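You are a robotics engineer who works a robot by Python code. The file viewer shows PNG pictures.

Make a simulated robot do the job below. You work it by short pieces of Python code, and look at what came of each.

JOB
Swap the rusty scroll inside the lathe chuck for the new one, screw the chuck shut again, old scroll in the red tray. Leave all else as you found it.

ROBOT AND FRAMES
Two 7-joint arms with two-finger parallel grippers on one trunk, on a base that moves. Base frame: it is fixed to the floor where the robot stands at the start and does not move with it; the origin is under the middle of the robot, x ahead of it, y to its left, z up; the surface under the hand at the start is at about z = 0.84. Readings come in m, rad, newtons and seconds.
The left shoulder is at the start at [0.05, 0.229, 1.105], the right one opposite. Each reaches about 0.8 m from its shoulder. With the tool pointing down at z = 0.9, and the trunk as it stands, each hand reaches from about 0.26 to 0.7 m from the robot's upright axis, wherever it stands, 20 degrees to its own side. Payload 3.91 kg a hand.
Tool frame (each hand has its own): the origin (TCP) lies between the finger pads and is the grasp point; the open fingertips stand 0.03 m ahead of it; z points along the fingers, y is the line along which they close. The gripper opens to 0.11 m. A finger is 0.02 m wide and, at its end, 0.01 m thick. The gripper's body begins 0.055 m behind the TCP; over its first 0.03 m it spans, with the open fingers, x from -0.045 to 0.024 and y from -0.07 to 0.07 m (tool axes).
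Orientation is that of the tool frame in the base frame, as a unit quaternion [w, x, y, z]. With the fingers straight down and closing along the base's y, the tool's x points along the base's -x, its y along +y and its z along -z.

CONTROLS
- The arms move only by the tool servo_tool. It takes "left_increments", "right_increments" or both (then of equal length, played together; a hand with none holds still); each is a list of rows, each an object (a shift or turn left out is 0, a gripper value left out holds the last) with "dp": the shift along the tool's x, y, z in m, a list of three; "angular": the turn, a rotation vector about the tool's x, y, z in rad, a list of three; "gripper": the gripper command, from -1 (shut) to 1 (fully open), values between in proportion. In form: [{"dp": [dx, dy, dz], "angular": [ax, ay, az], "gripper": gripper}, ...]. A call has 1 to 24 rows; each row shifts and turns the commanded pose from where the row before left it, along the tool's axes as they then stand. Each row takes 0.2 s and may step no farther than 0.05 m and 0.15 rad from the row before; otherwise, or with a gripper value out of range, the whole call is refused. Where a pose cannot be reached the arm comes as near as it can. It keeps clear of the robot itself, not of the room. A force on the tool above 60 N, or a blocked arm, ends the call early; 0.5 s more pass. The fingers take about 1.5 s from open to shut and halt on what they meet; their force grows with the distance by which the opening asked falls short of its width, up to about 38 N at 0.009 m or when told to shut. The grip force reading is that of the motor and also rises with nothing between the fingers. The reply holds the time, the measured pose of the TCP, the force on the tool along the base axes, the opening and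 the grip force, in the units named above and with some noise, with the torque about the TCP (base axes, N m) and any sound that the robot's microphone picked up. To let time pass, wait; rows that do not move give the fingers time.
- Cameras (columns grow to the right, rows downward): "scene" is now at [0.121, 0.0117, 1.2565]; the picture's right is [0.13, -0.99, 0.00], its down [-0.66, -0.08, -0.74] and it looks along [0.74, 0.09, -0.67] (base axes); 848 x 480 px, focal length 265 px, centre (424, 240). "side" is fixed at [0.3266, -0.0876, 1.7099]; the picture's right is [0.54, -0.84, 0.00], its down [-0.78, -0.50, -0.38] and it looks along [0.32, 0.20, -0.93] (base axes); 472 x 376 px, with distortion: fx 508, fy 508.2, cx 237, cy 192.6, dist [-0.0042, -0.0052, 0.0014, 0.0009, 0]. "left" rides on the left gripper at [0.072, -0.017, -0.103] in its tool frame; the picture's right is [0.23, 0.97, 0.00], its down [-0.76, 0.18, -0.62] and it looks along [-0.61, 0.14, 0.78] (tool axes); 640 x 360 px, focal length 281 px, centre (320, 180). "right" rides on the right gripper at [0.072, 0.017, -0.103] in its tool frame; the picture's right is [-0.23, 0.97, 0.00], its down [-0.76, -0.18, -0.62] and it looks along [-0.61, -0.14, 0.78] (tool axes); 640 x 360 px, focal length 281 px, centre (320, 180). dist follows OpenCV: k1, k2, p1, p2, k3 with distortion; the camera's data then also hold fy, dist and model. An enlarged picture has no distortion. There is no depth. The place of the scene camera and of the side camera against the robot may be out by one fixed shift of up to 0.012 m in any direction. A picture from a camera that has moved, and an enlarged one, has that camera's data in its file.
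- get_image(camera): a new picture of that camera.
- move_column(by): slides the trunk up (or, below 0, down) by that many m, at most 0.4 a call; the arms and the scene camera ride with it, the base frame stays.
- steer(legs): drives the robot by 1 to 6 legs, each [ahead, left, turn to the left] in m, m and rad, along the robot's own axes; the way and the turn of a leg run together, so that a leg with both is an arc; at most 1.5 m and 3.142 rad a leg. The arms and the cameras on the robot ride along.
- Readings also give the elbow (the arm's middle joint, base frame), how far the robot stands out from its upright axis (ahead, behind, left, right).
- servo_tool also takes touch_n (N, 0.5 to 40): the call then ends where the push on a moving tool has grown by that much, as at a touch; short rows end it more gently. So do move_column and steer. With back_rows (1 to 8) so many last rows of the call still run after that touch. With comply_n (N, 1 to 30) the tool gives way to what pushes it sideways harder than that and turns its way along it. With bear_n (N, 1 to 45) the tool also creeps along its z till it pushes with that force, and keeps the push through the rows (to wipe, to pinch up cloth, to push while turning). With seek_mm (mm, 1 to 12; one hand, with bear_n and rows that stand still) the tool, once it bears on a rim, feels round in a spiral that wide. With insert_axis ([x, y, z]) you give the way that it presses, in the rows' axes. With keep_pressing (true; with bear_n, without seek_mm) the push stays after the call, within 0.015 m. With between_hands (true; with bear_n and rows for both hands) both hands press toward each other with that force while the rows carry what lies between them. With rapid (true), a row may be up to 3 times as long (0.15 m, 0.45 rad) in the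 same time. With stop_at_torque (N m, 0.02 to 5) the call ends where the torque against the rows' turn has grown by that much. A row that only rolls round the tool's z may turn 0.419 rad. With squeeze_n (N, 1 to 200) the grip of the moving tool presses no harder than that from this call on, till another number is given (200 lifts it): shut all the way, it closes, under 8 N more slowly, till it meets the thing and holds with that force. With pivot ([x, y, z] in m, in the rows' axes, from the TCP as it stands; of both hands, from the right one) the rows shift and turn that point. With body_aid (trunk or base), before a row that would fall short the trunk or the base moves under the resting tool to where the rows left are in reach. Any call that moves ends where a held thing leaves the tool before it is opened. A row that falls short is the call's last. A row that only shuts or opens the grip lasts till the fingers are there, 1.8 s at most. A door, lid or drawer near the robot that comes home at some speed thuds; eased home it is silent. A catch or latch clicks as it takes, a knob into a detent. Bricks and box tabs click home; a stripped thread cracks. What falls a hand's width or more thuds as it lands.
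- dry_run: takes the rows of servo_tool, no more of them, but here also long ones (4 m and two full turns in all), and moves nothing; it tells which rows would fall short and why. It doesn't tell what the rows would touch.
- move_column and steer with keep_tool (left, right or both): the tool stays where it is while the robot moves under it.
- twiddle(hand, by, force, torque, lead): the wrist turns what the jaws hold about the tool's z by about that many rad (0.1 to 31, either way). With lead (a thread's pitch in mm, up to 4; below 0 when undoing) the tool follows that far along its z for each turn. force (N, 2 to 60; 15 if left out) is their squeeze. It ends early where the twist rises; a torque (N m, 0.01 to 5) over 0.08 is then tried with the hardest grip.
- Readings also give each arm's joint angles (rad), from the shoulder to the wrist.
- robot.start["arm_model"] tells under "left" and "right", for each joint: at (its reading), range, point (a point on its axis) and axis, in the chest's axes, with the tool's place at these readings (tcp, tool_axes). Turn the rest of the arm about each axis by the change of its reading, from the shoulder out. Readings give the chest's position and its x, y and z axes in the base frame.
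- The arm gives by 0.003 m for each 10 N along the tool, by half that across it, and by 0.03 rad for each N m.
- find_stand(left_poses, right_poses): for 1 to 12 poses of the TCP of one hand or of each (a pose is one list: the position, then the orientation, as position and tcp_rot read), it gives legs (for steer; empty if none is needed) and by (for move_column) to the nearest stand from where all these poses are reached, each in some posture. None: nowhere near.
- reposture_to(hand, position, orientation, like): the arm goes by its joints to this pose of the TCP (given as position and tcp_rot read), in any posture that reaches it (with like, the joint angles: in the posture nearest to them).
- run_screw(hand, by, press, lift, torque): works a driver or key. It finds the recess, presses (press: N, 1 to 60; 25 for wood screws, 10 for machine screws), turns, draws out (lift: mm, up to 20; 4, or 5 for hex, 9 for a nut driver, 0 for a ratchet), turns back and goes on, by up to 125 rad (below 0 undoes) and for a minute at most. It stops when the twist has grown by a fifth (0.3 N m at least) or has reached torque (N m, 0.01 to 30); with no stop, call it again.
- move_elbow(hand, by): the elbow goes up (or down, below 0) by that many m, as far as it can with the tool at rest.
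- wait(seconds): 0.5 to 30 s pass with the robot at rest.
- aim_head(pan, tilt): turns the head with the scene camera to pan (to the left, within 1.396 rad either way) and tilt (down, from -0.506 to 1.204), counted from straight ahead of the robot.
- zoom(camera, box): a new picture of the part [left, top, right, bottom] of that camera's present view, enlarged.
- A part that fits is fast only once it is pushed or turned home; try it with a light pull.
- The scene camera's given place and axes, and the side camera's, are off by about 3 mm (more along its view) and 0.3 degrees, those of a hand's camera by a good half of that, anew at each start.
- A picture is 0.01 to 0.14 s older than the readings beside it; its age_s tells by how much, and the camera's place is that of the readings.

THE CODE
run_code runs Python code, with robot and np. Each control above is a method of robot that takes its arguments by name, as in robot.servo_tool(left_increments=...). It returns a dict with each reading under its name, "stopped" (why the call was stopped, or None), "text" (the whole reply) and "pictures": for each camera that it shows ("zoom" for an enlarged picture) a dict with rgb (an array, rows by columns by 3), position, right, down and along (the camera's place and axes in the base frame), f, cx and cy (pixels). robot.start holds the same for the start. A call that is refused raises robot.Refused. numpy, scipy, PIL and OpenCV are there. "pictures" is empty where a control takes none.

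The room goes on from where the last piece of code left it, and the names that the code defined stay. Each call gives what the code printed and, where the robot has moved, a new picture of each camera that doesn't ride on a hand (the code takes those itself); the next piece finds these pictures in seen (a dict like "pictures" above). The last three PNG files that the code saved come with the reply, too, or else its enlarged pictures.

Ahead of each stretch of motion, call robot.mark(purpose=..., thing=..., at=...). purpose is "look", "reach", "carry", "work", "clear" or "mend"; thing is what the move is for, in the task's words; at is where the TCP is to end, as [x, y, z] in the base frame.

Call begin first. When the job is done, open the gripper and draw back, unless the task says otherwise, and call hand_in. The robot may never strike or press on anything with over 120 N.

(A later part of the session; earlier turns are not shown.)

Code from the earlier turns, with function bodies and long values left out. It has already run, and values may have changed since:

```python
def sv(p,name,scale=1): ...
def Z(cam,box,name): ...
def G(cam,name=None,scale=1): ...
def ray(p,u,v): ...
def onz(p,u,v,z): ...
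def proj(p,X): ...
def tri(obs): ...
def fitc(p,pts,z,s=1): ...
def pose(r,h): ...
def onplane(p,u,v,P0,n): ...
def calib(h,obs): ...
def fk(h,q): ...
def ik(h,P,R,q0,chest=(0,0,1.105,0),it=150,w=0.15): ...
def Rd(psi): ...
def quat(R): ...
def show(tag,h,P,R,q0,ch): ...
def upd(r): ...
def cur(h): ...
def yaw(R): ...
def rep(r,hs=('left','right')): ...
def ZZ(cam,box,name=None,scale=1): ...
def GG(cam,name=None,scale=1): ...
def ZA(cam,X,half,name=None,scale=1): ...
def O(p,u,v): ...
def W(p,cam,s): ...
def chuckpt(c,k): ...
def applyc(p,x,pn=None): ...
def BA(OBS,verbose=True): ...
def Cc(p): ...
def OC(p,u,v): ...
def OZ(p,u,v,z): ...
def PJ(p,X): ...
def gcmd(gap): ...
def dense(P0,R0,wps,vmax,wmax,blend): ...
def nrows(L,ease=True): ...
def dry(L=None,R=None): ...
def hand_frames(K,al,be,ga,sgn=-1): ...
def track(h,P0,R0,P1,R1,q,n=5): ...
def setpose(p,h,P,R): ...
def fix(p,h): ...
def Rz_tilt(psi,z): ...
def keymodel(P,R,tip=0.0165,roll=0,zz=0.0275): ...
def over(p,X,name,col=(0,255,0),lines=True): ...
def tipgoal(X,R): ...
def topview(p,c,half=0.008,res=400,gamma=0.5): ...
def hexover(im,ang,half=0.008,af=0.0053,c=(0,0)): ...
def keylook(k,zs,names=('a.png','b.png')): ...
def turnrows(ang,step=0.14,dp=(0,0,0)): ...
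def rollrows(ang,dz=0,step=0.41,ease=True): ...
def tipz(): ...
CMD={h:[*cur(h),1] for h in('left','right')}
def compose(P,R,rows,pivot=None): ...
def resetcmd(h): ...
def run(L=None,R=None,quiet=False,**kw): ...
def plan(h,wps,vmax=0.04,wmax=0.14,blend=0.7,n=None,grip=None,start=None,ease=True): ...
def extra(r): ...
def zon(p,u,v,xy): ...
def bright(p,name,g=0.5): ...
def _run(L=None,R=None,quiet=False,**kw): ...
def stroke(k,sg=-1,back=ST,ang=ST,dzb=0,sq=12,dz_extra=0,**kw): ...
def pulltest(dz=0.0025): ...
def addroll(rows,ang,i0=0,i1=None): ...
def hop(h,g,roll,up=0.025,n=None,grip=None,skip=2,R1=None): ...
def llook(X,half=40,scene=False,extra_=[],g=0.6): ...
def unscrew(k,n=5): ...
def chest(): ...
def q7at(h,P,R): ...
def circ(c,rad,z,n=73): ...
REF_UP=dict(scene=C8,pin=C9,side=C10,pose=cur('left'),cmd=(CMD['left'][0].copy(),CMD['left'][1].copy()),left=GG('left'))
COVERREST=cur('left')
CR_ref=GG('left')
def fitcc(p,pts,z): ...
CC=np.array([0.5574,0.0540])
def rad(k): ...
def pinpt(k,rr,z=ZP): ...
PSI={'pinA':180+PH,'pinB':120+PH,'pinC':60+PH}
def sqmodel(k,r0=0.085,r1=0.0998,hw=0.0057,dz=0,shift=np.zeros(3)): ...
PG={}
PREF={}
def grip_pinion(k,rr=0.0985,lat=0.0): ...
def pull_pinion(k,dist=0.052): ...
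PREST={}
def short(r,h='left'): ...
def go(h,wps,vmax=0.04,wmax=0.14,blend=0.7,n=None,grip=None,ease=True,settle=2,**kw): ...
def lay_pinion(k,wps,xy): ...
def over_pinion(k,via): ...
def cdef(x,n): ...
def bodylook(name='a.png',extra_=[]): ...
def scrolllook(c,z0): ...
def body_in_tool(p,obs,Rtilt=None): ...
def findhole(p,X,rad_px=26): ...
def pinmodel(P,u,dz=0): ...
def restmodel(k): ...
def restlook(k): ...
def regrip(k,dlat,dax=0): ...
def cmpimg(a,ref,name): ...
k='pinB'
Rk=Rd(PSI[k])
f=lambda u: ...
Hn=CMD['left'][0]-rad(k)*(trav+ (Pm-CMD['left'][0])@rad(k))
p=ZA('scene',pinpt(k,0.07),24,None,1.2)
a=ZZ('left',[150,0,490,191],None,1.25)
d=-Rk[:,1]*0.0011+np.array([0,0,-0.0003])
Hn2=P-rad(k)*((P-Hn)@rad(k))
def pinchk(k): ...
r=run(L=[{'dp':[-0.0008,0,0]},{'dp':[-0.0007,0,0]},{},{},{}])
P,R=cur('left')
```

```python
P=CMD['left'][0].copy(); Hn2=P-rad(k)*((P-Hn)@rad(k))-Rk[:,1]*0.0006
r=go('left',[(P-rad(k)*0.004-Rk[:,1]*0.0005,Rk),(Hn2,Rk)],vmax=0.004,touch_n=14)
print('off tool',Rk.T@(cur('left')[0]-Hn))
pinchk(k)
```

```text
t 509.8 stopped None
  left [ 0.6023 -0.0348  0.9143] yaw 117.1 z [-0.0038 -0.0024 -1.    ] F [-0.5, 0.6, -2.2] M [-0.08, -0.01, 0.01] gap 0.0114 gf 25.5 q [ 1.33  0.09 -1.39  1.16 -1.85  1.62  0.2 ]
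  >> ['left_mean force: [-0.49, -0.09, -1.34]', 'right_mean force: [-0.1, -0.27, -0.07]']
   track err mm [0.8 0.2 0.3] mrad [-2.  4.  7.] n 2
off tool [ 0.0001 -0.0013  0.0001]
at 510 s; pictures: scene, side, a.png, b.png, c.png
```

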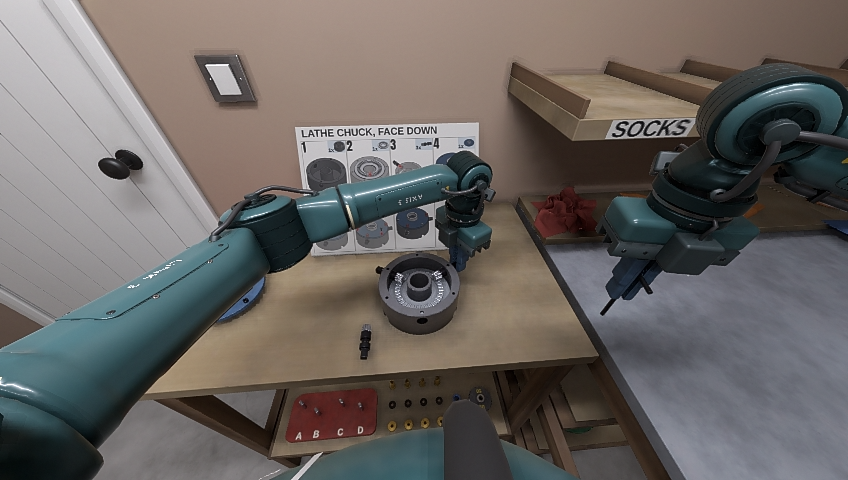

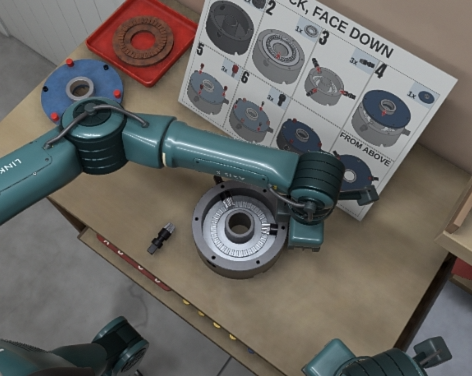

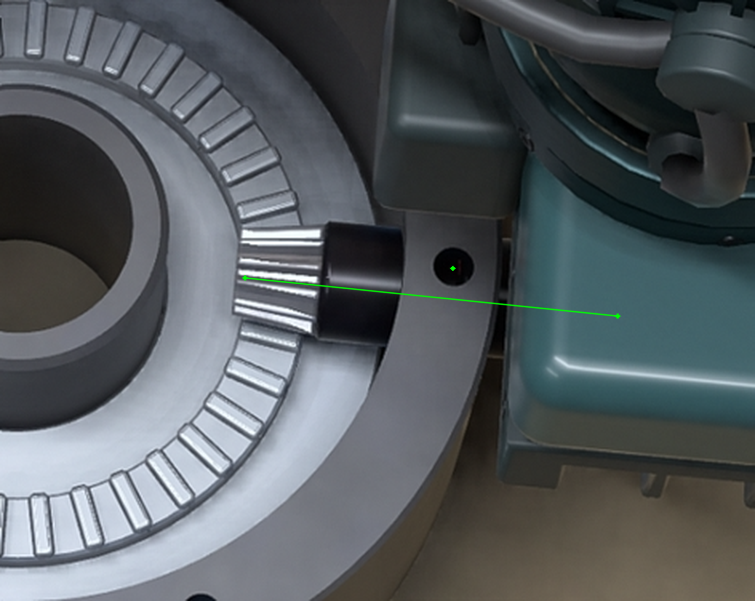

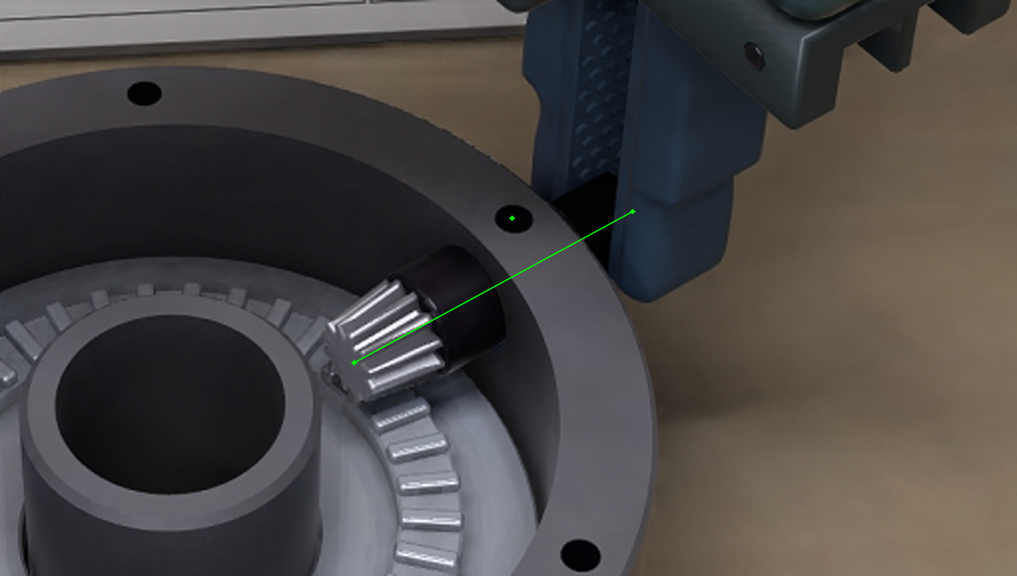

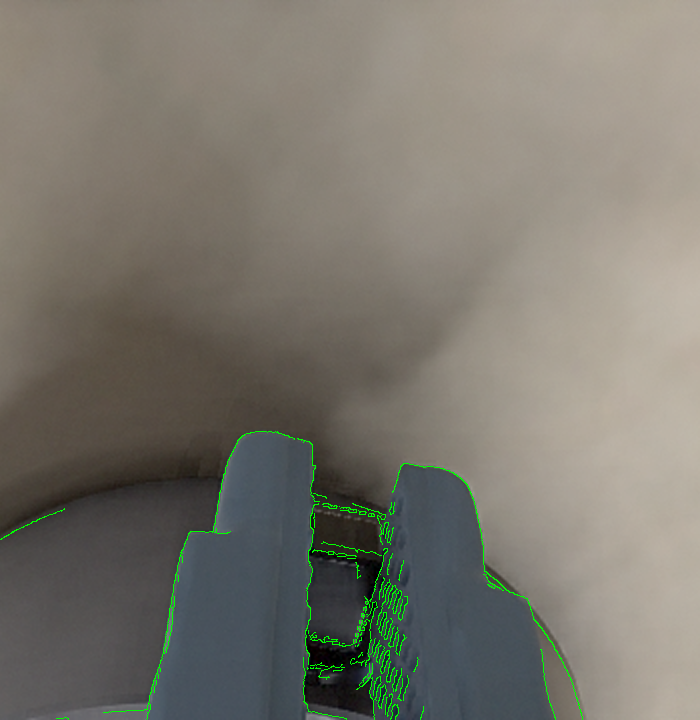

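```python
r=run(L=[{'dp':[0.0012,0,0.0002]},{},{}],quiet=True); short(r)
def tipchk(k,name='a.png',half=16):
    p=ZA('side',pinpt(k,0.052),half,None,1.6); v=np.array([-rad(k)[1],rad(k)[0],0])
    over(p,[np.array([pinpt(k,0.0384)+v*0.011,pinpt(k,0.0384)+v*0.0085]),np.array([pinpt(k,0.0384)-v*0.011,pinpt(k,0.0384)-v*0.0085]),np.array([pinpt(k,0.072,0.9041)])],name); return p
tipchk('pinB'); tipchk('pinC','b.png')
a=ZZ('left',[150,0,490,191],None,1.25); cmpimg(a,PREF[k],'c.png')
```

```text
t 510.4  [ 0.6009 -0.0361  0.9147] yaw 117 F [0.4, -0.1, -0.7] M [-0.04, -0.03, 0.02] gap 0.0114 q7 0.197 ['left_mean force: [-0.36, 0.03, -0.7]']
at 510 s; pictures: scene, side, a.png, b.png, c.png
```

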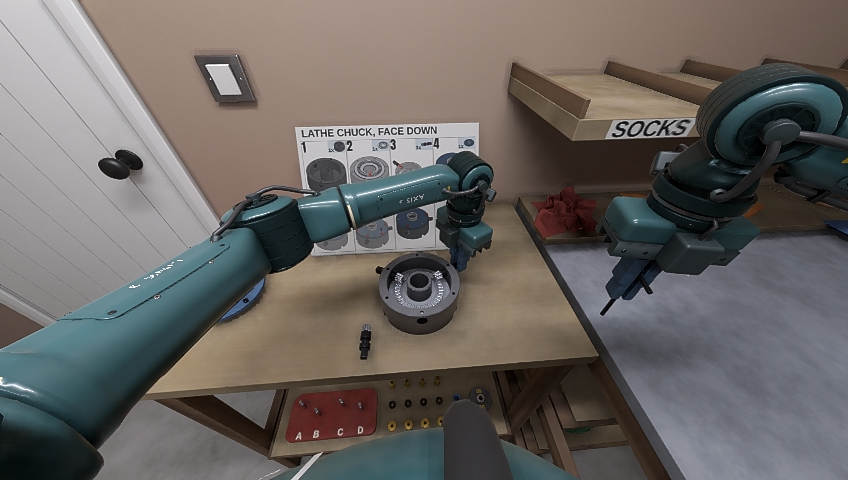

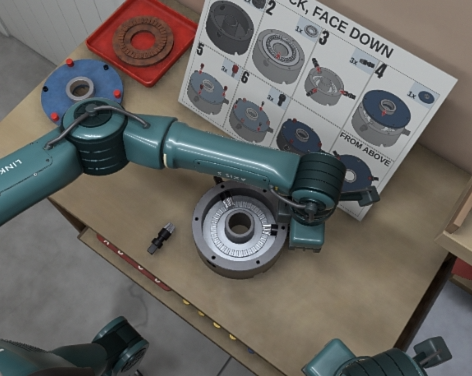

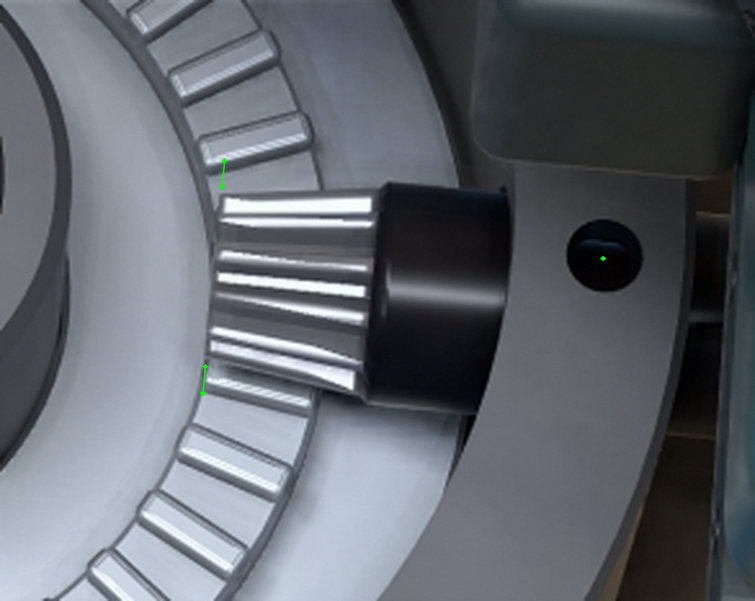

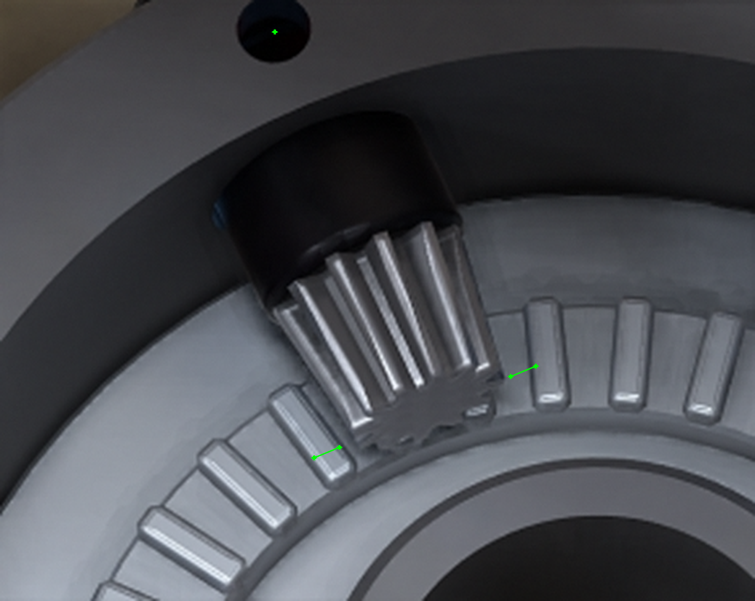

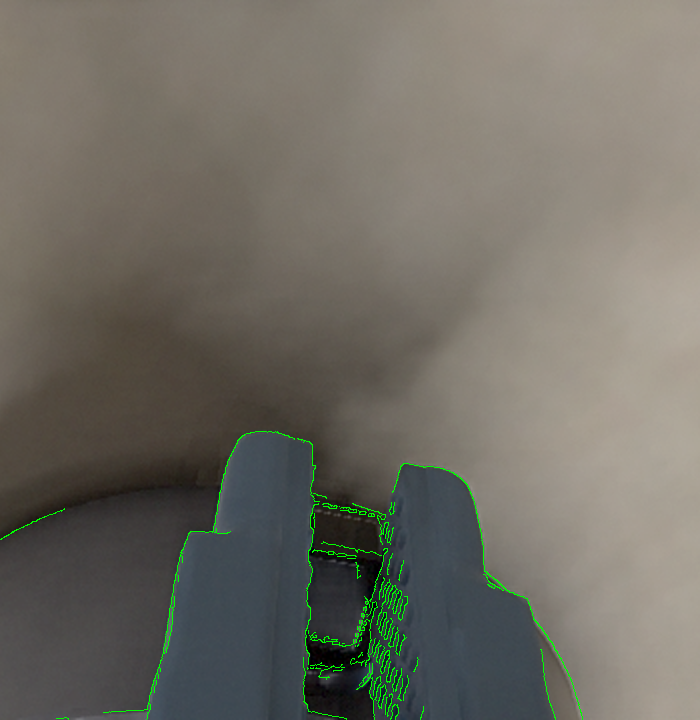

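```python
P=CMD['left'][0].copy()
robot.mark(purpose='clear',thing='pinion',at=[float(P[0]),float(P[1]),0.955])
r=run(L=[{'gripper':gcmd(0.026)}],quiet=True); short(r)
P,R0=CMD['left'][:2]
k='pinA'; Rk=Rd(PSI[k]); g=PREST[k][0].copy()
robot.mark(purpose='reach',thing='pinion',at=[float(x) for x in g])
wps=[(P+[0,0,0.028]+rad('pinB')*0.002,R0),(np.array([0.58,-0.005,0.964]),Rd(126)),(np.array([0.475,0.135,0.955]),Rd(170)),(g+[0,0,0.055],Rk),(g+[0,0,0.028],Rk)]
rows=plan('left',wps,vmax=0.035)
print(len(rows)); 
r=run(L=rows+[{}]*2)
A=restlook(k)
tipchk('pinB','b.png');
```

```text
t 511.2  [ 0.601  -0.036   0.9148] yaw 117 F [0.1, -0.7, 0.2] M [0.01, 0.0, -0.01] gap 0.0262 q7 0.197 ['left_mean force: [-0.13, 0.12, -0.4]']
12
t 514.1 stopped None
  left [0.4481 0.1672 0.9   ] yaw 176.8 z [-0.0019  0.0021 -1.    ] F [-1.1, 0.0, -0.4] M [0.01, 0.01, 0.03] gap 0.0262 gf 0.1 q [ 1.12  0.8  -1.39  2.27 -1.9   1.66  1.63]
  >> ['left_mean force: [0.32, 0.2, -0.16]', 'right_mean force: [0.0, 0.14, -0.22]']
   track err mm [-0.4 -1.6  0.5] mrad [2. 2. 2.] n 4
pred [[398.0, 227.0]]  in tool [ 0.0172 -0.0005  0.0518]
at 514 s; pictures: scene, side, a.png, b.png
```

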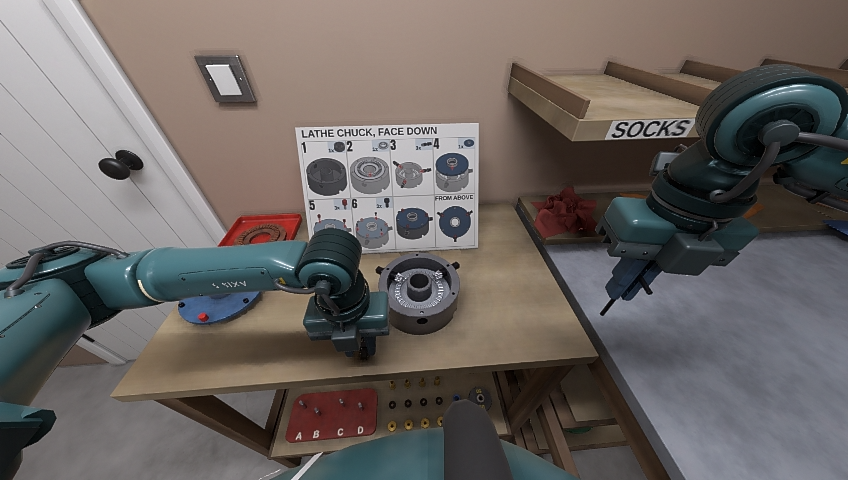

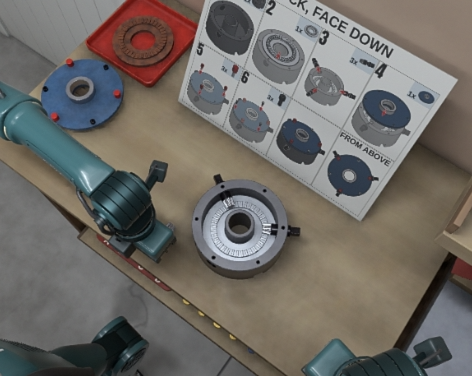

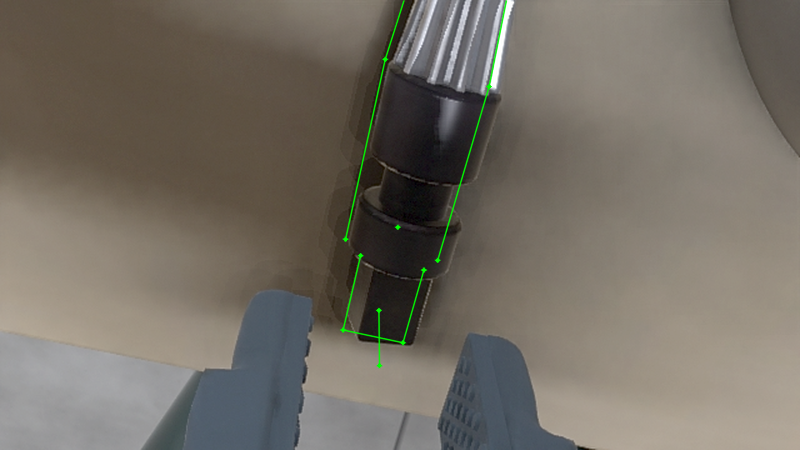

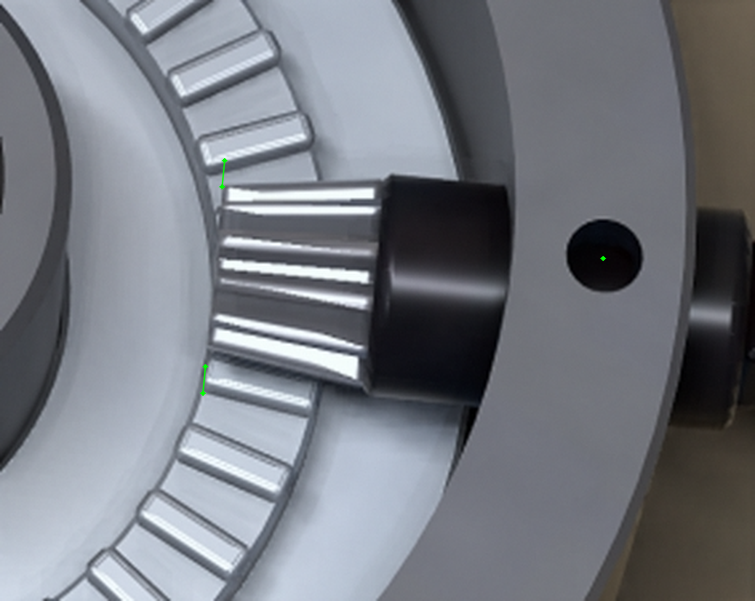

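```python
a=regrip('pinA',0.0012,-0.0003); sv(a,'b.png',1.25)
```

```text
t 515.6  [0.4493 0.1675 0.8717] yaw 177 F [0.7, 0.1, -0.1] M [-0.01, -0.02, 0.01] gap 0.0262 q7 1.606 ['left_mean force: [0.22, -0.42, -0.08]']
   off [ 0.0012  0.0001 -0.0002]
  t 516.6  [0.4493 0.1676 0.8717] yaw 177 F [-0.7, 0.6, 0.5] M [-0.01, 0.01, 0.01] gap 0.0113 q7 1.606 ['left_mean force: [-0.2, 0.2, 0.09]']
at 517 s; pictures: scene, side, a.png, b.png
```

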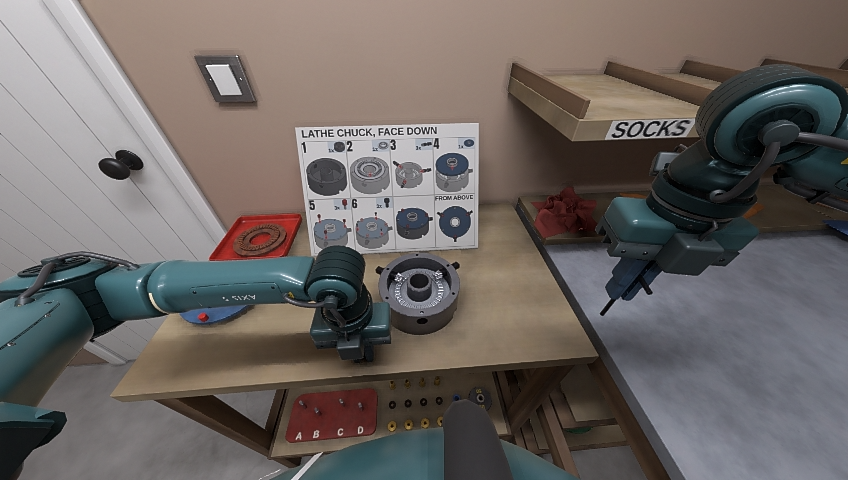

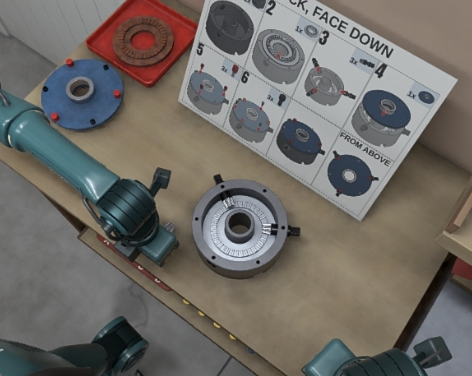

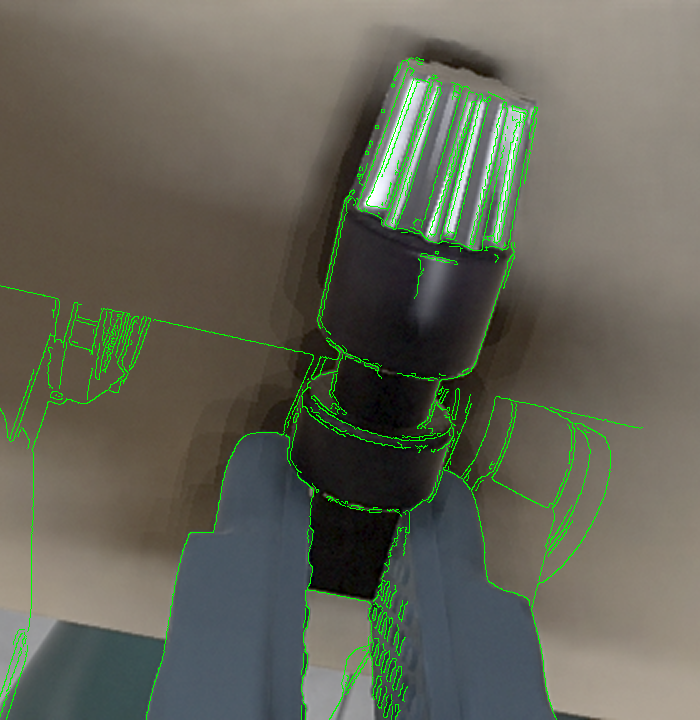

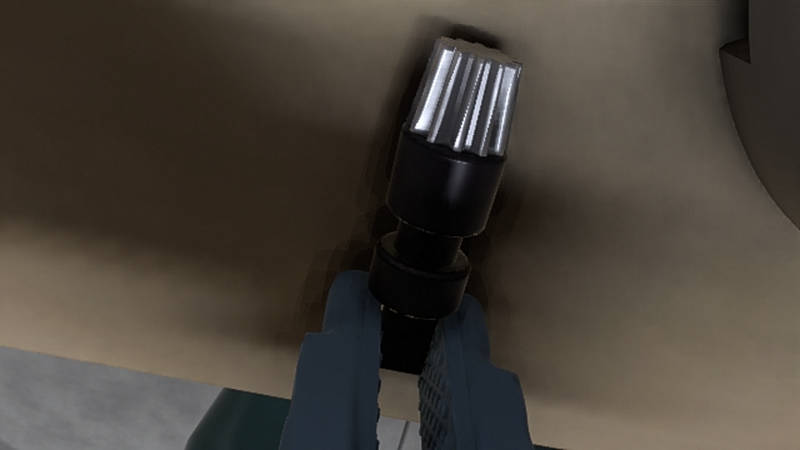

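```python
H=PG[k][0].copy(); H[2]=0.9119
robot.mark(purpose='carry',thing='pinion',at=[float(x) for x in H])
P=CMD['left'][0]; g1=H+rad(k)*0.045
r=go('left',[(P+[-0.004,-0.003,0.016],Rk),(np.array([0.418,0.13,0.902]),Rk),(H+rad(k)*0.056+[0,0.012,0],Rk),(H+rad(k)*0.053,Rk),(g1,Rk)],vmax=0.022,blend=0.5)
print('off tool',Rk.T@(cur('left')[0]-g1))
p=ZA('side',pinpt(k,0.08),30,None,1.6); over(p,[np.array([pinpt(k,0.03),pinpt(k,0.16)]),np.array([pinpt(k,0.072,0.9041)])],'a.png')
p=ZA('scene',pinpt(k,0.08),24,None,1.2); over(p,[np.array([pinpt(k,0.03),pinpt(k,0.16)]),np.array([pinpt(k,0.072,0.9041)])],'b.png')
a=ZZ('left',[150,0,490,191],None,1.25); over(a,[np.array([pinpt(k,0.03),pinpt(k,0.16)]),np.array([pinpt(k,0.072,0.9041)])],'c.png')
```

```text
t 518.7 stopped None
  left [0.4137 0.0637 0.9122] yaw 176.6 z [-0.0041 -0.0039 -1.    ] F [0.3, 0.1, -0.8] M [0.01, -0.01, 0.0] gap 0.0113 gf 29.9 q [ 1.2   0.41 -1.45  2.12 -1.87  1.71  1.87]
  >> ['left_mean force: [0.18, -0.3, -1.0]', 'right_mean force: [-0.21, 0.06, -0.66]']
   track err mm [-1.2  0.4  0.3] mrad [-4.  4. -2.] n 6
off tool [-0.0012 -0.0003 -0.0003]
at 519 s; pictures: scene, side, a.png, b.png, c.png
```

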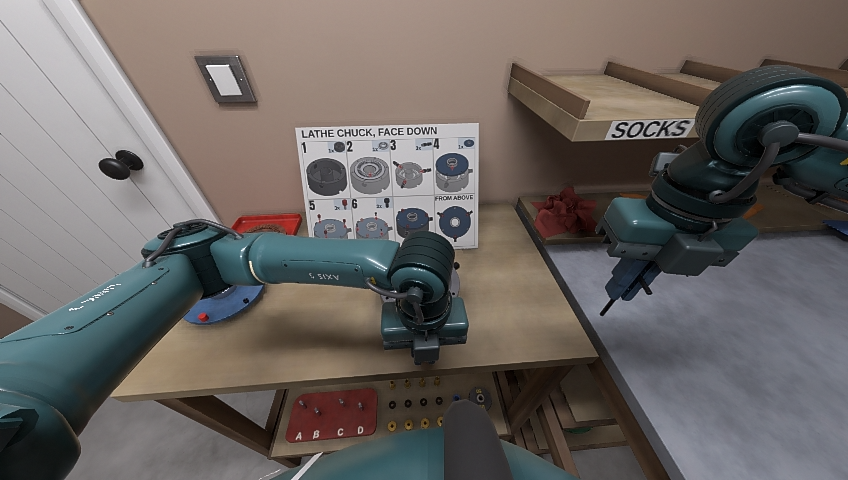

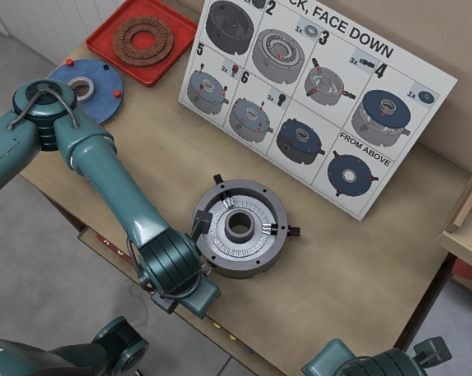

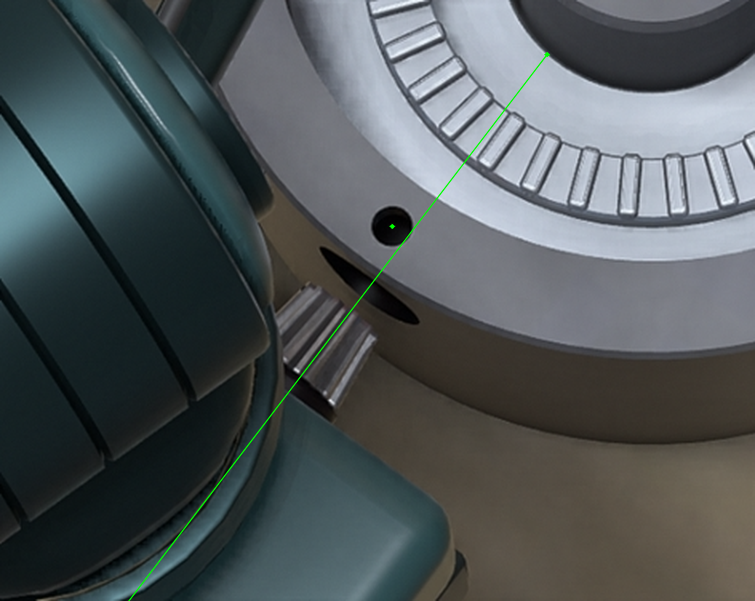

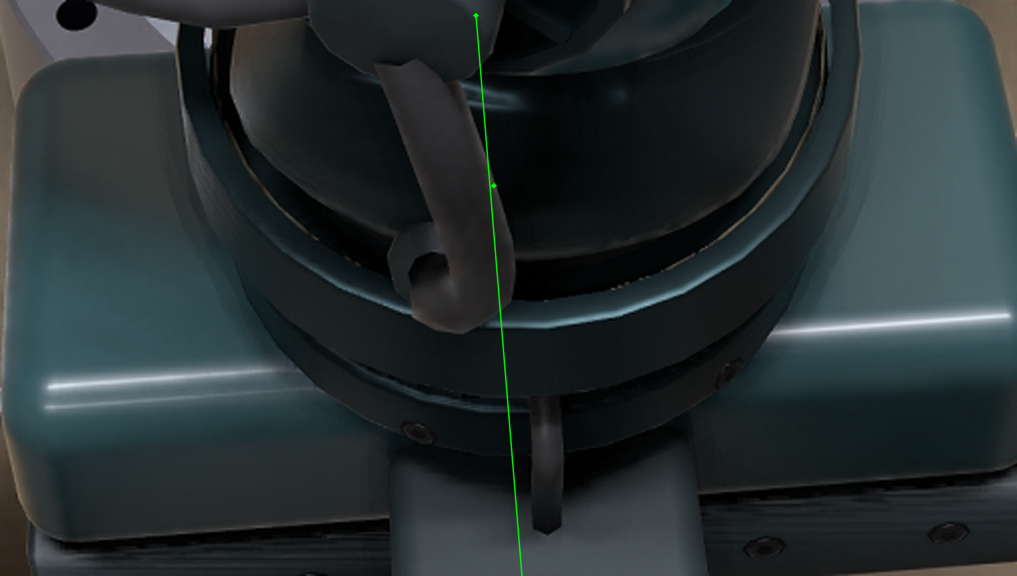

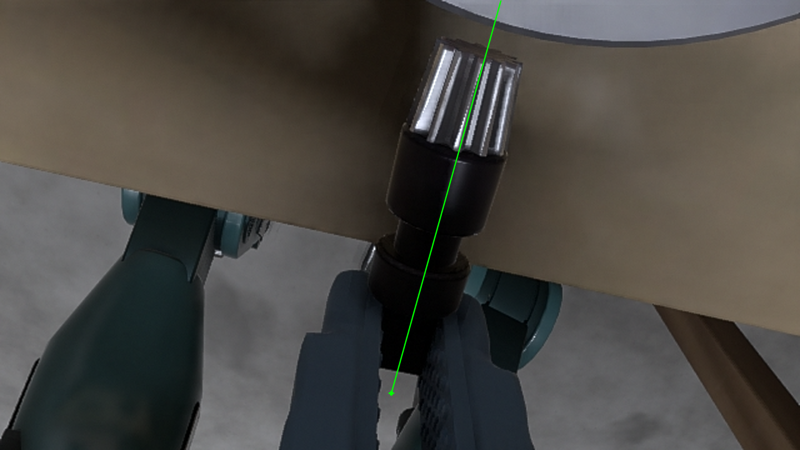

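```python
Pm=cur('left')[0]; d=Rk[:,1]*0.0012
P=CMD['left'][0].copy(); lat=(P-H)@Rk[:,1]
Hn=H+Rk[:,1]*(lat+0.0012)-rad(k)*0.0000; Hn[2]=0.9118
robot.mark(purpose='work',thing='pinion',at=[float(x) for x in Hn])
r=go('left',[(Hn+rad(k)*0.040,Rk),(Hn,Rk)],vmax=0.005,touch_n=13)
print('off tool',Rk.T@(cur('left')[0]-Hn))
a=ZZ('left',[150,0,490,191],'b.png',1.25); cmpimg(a,PREF[k],'a.png'); tipchk('pinA','c.png');
```

```text
t 521.6 stopped None
  left [0.4577 0.0605 0.9124] yaw 176.3 z [ 0.0021  0.0019 -1.    ] F [0.2, 0.4, -0.8] M [0.02, 0.02, 0.0] gap 0.0113 gf 29.5 q [ 1.23  0.43 -1.43  1.99 -1.86  1.69  1.72]
  >> ['left_mean force: [-0.14, -0.61, -1.06]', 'right_mean force: [0.09, -0.13, -0.42]']
   track err mm [-2.   1.   0.6] mrad [ 2. -2. -6.] n 7
off tool [-0.0021 -0.0008 -0.0006]
at 522 s; pictures: scene, side, b.png, a.png, c.png
```

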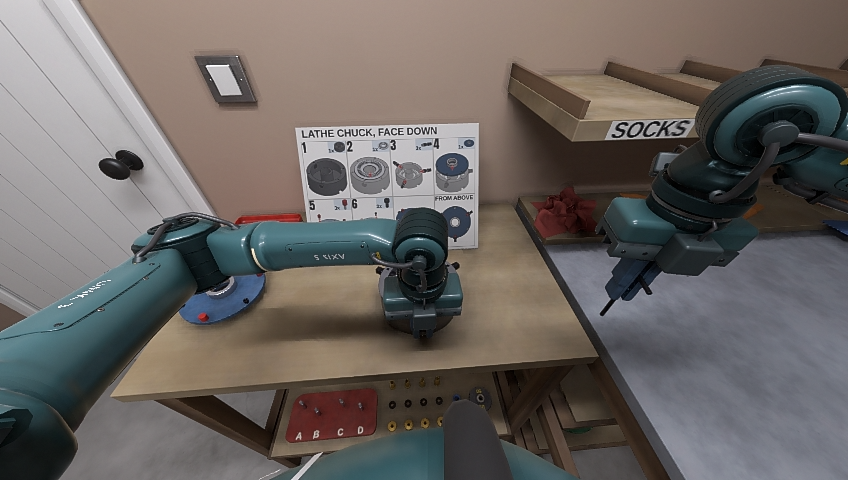

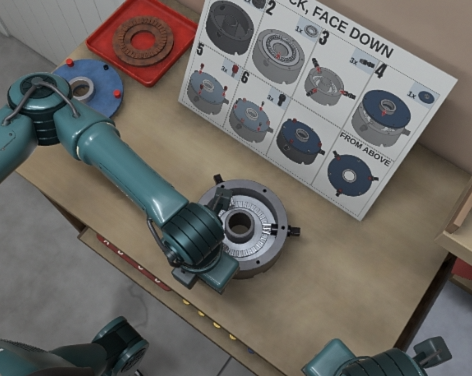

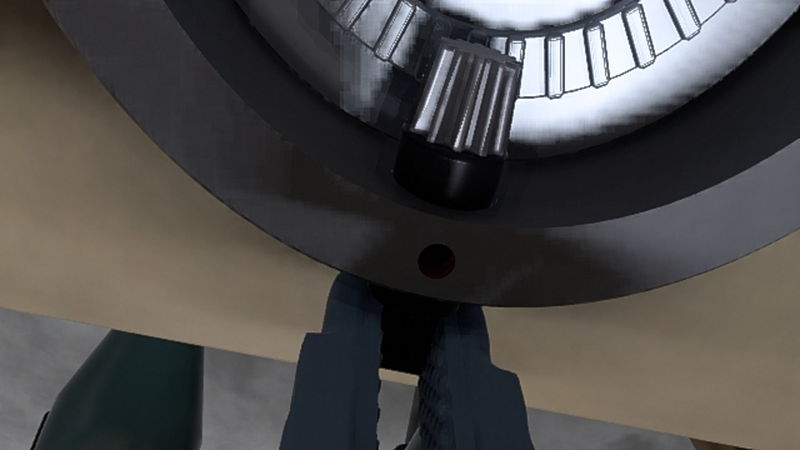

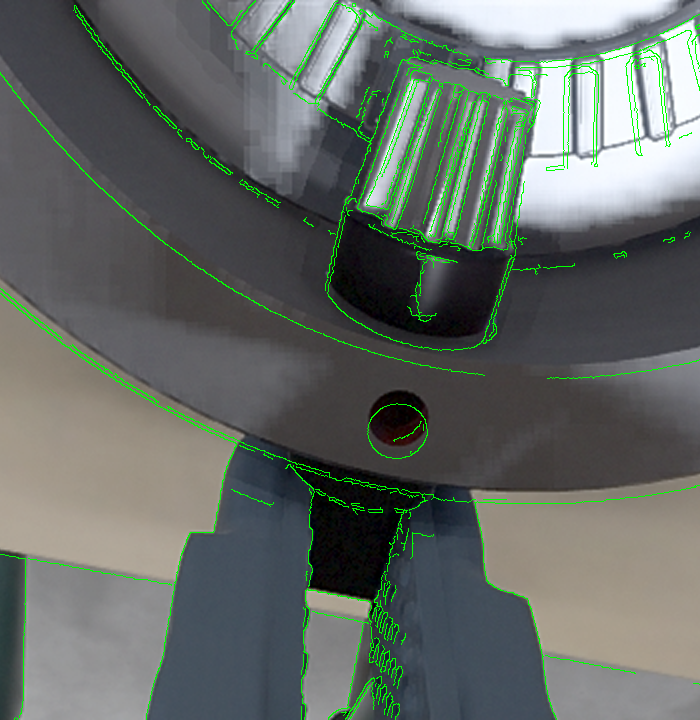

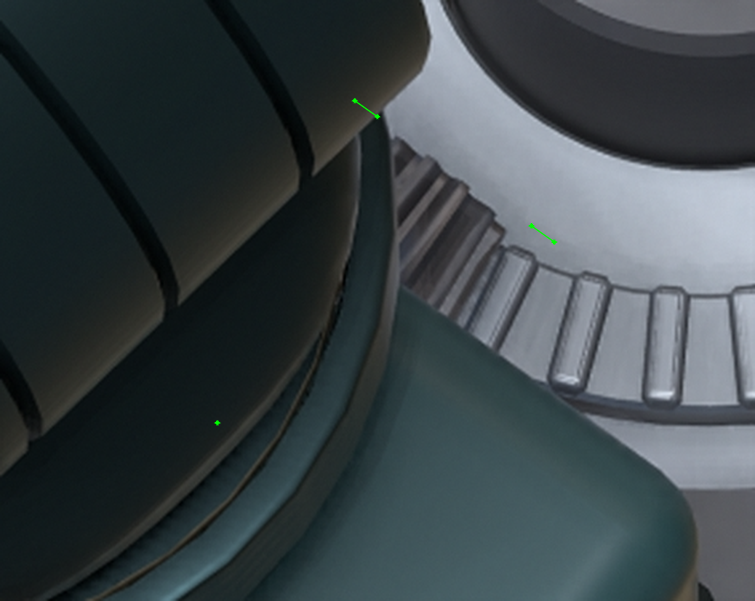

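```python
r=run(L=[{'dp':[0.0015,0,0.0002]},{},{}],quiet=True); short(r)
a=ZZ('left',[150,0,490,191],None,1.25); cmpimg(a,PREF[k],'a.png'); tipchk('pinA','c.png');
```

```text
t 522.3  [0.4601 0.0595 0.9121] yaw 176 F [-1.0, 0.7, 1.9] M [0.02, -0.01, 0.0] gap 0.0113 q7 1.716 ['left_mean force: [-1.45, 0.36, 1.7]']
at 522 s; pictures: scene, side, a.png, c.png
```

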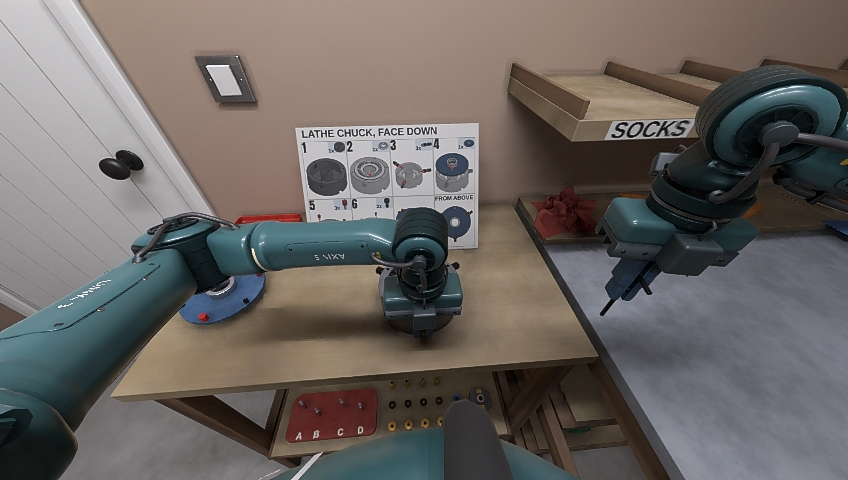

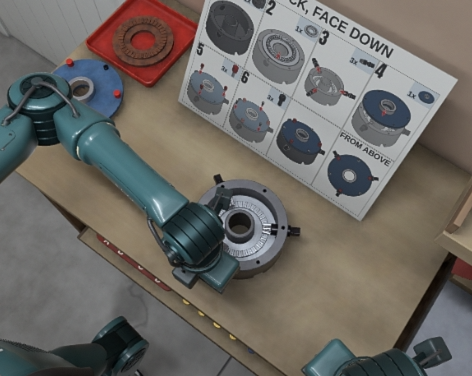

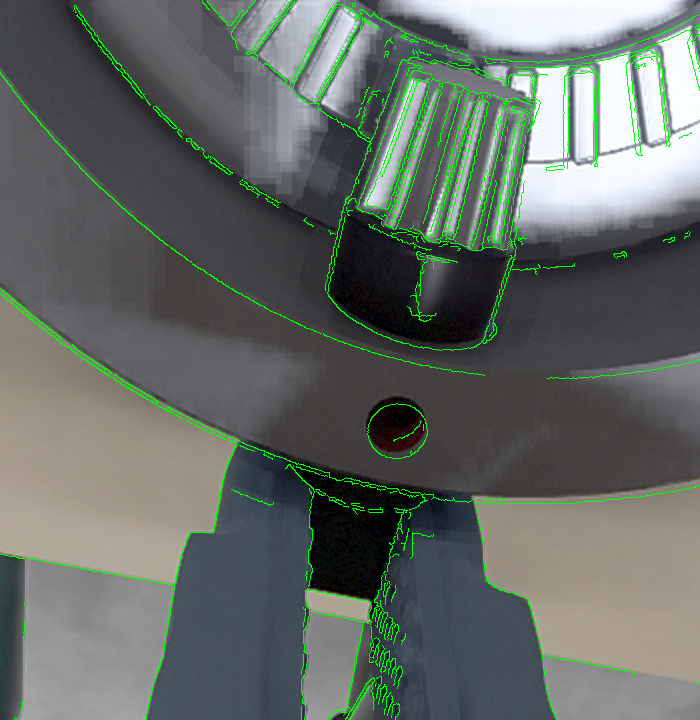

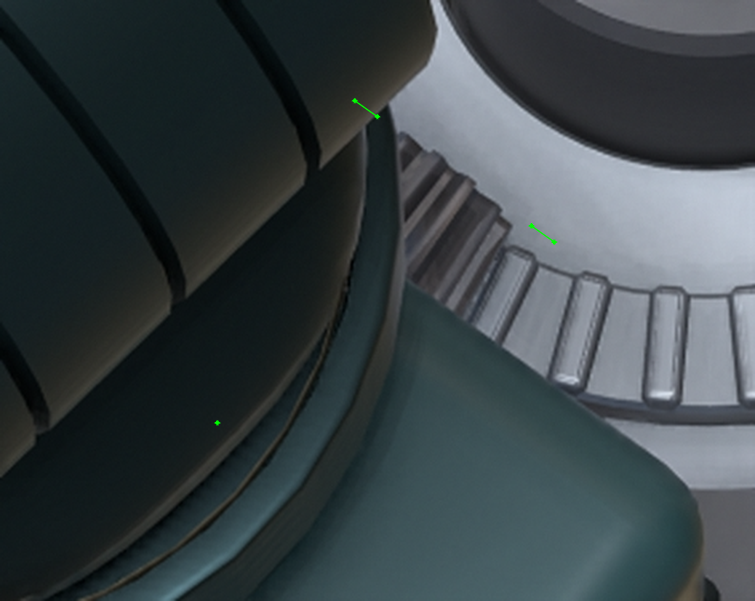

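```python
r=run(L=[{'dp':[0.0007,0,-0.0001]},{}],quiet=True); short(r)
a=ZZ('left',[150,0,490,191],None,1.25); cmpimg(a,PREF[k],'c.png')
P=CMD['left'][0].copy()
robot.mark(purpose='clear',thing='pinion',at=[float(P[0]),float(P[1]),0.95])
r=run(L=[{'gripper':gcmd(0.026)}],quiet=True); short(r)
P,R0=CMD['left'][:2]
Rc=Rd(176.7); g=np.array(COVERREST[0]); print(COVERREST)
robot.mark(purpose='reach',thing='chuck cover',at=[float(x) for x in g])
wps=[(P+[0,0,0.03]+rad('pinA')*0.002,R0),(np.array([0.475,0.12,0.968]),Rc),(np.array([0.61,0.42,0.96]),Rc),(g+[0,0,0.05],Rc),(g+[0,0,0.028],Rc)]
rows=plan('left',wps,vmax=0.042,grip=(0.07,0.3))
print(len(rows)); 
r=run(L=rows+[{}]*2)
ZA('side',np.r_[CC,0.9],48,'b.png',1.6)
GG('left','a.png',1.5);
```

```text
t 522.8  [0.46   0.0592 0.9111] yaw 176 F [-0.8, -0.3, 0.7] M [0.0, 0.02, -0.01] gap 0.0113 q7 1.714 []
  t 523.4  [0.4593 0.0597 0.9118] yaw 176 F [0.3, 0.5, 0.5] M [0.0, 0.01, -0.01] gap 0.0265 q7 1.714 ['left_mean force: [0.17, -0.13, -0.01]']
(array([0.6296, 0.4674, 0.8927]), array([[ 0.9984, -0.056 , -0.0059],
       [-0.0559, -0.9984,  0.0022],
       [-0.0061, -0.0018, -1.    ]]))
14
t 527.3 stopped None
  left [0.6298 0.4677 0.9205] yaw 176.6 z [-0.0022 -0.0059 -1.    ] F [-0.3, -0.2, 0.4] M [0.01, 0.03, -0.01] gap 0.0703 gf 0.1 q [ 1.1   1.37 -1.2   1.61 -1.66  1.49  0.43]
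  >> ['left_mean force: [0.17, 0.23, -0.06]', 'right_mean force: [-0.38, -0.26, -0.34]']
   track err mm [ 0.2  0.3 -0.2] mrad [-6.  2. -2.] n 8
at 527 s; pictures: scene, side, c.png, b.png, a.png
```

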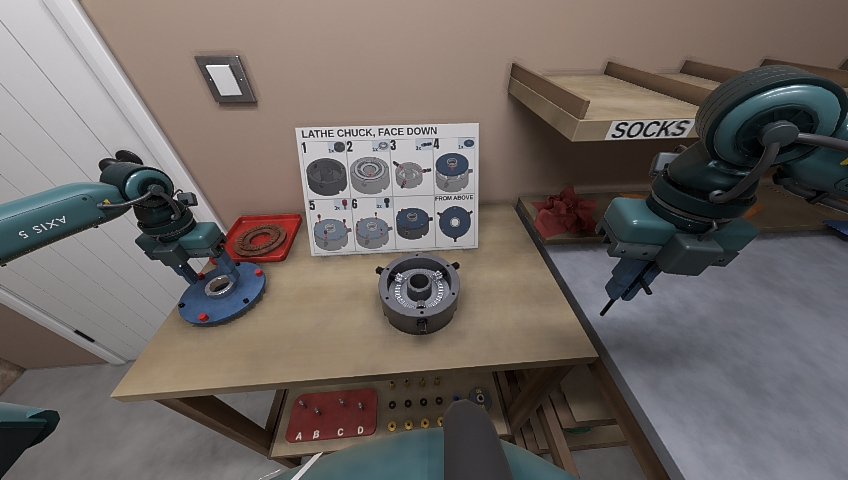

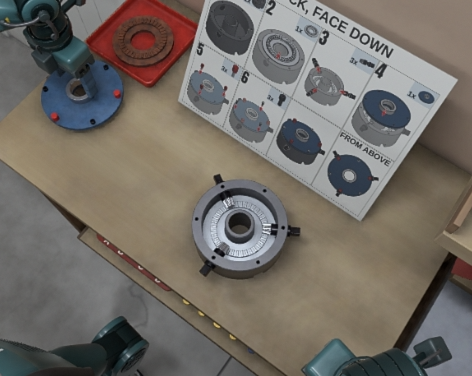

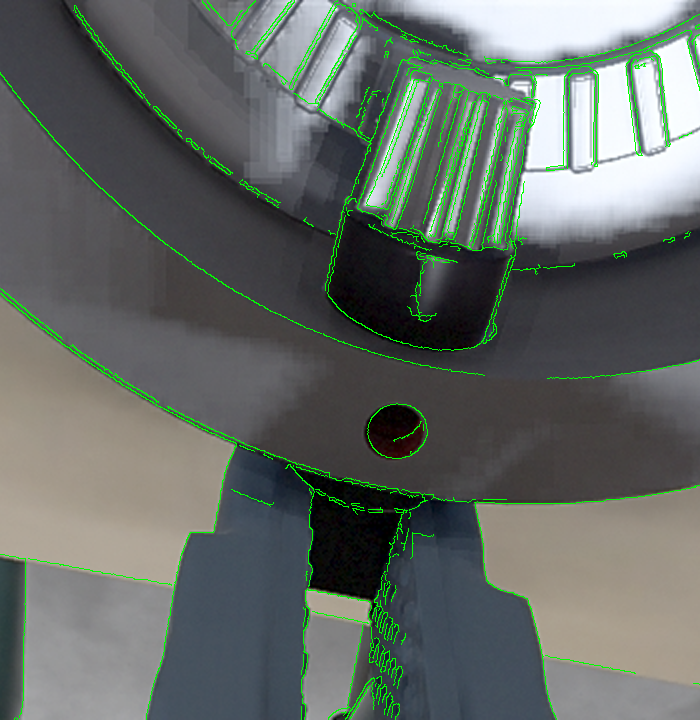

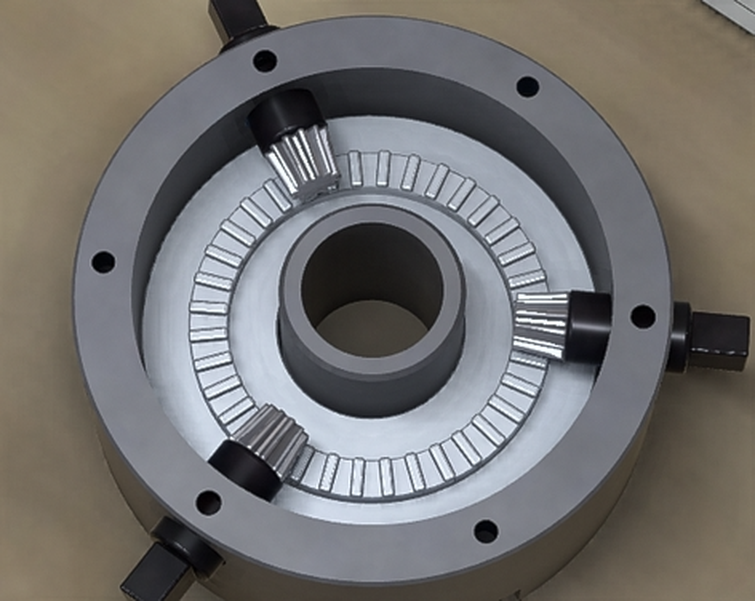

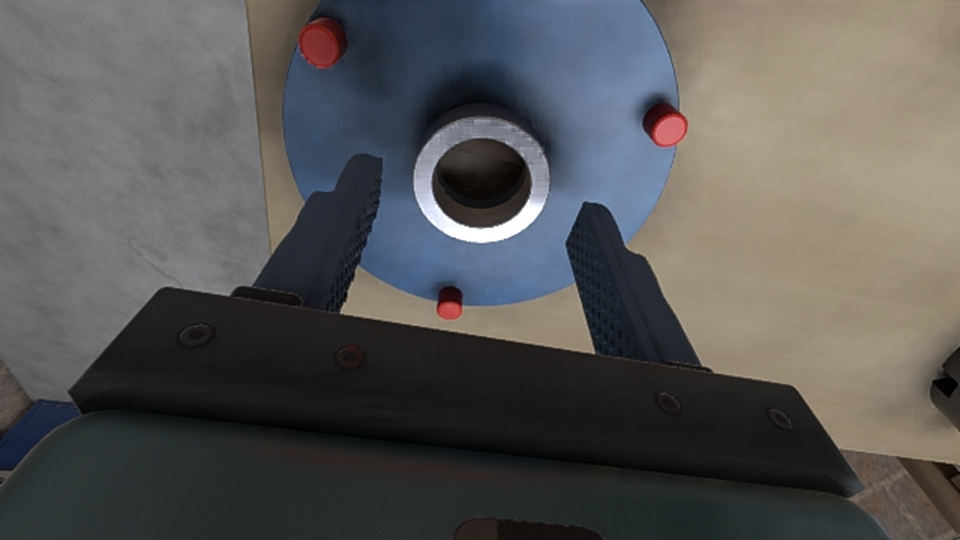

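```python
print(type(CR_ref), CR_ref['rgb'].shape if isinstance(CR_ref,dict) else None, {kk:(v['rgb'].shape,v['f'],v['cx'],v['cy']) for kk,v in REF_UP.items() if isinstance(v,dict)} if isinstance(REF_UP,dict) else REF_UP)
gg=np.array([0.6293,0.4673,0.8920])
r=go('left',[(gg,Rc)],vmax=0.009,touch_n=None) if False else go('left',[(gg,Rc)],vmax=0.009)
a=GG('left','b.png',1.5); sv(CR_ref,'c.png',1.5)
print(CR_ref['f'],CR_ref['cx'],CR_ref['cy'])
```

```text
<class 'dict'> (360, 640, 3) {'scene': ((480, 848, 3), 1513.9, 446.9, 34.3), 'pin': ((480, 848, 3), 3164.3, 441.9, -524.4), 'side': ((376, 472, 3), 1537.3, 227.0, 99.3), 'left': ((360, 640, 3), 281.0, 320.0, 180.0)}
t 528.8 stopped None
  left [0.6299 0.4676 0.8917] yaw 176.6 z [-0.0022 -0.0059 -1.    ] F [-1.4, 0.3, 0.5] M [-0.02, 0.01, -0.01] gap 0.0703 gf 0.1 q [ 1.12  1.36 -1.31  1.6  -1.66  1.4   0.43]
  >> ['left_mean force: [-0.21, 0.09, 0.37]', 'right_mean force: [0.14, 0.09, -0.04]']
   track err mm [ 0.6  0.3 -0.3] mrad [-6.  2. -2.] n 8
281.0 320.0 180.0
at 529 s; pictures: scene, side, b.png, c.png
```

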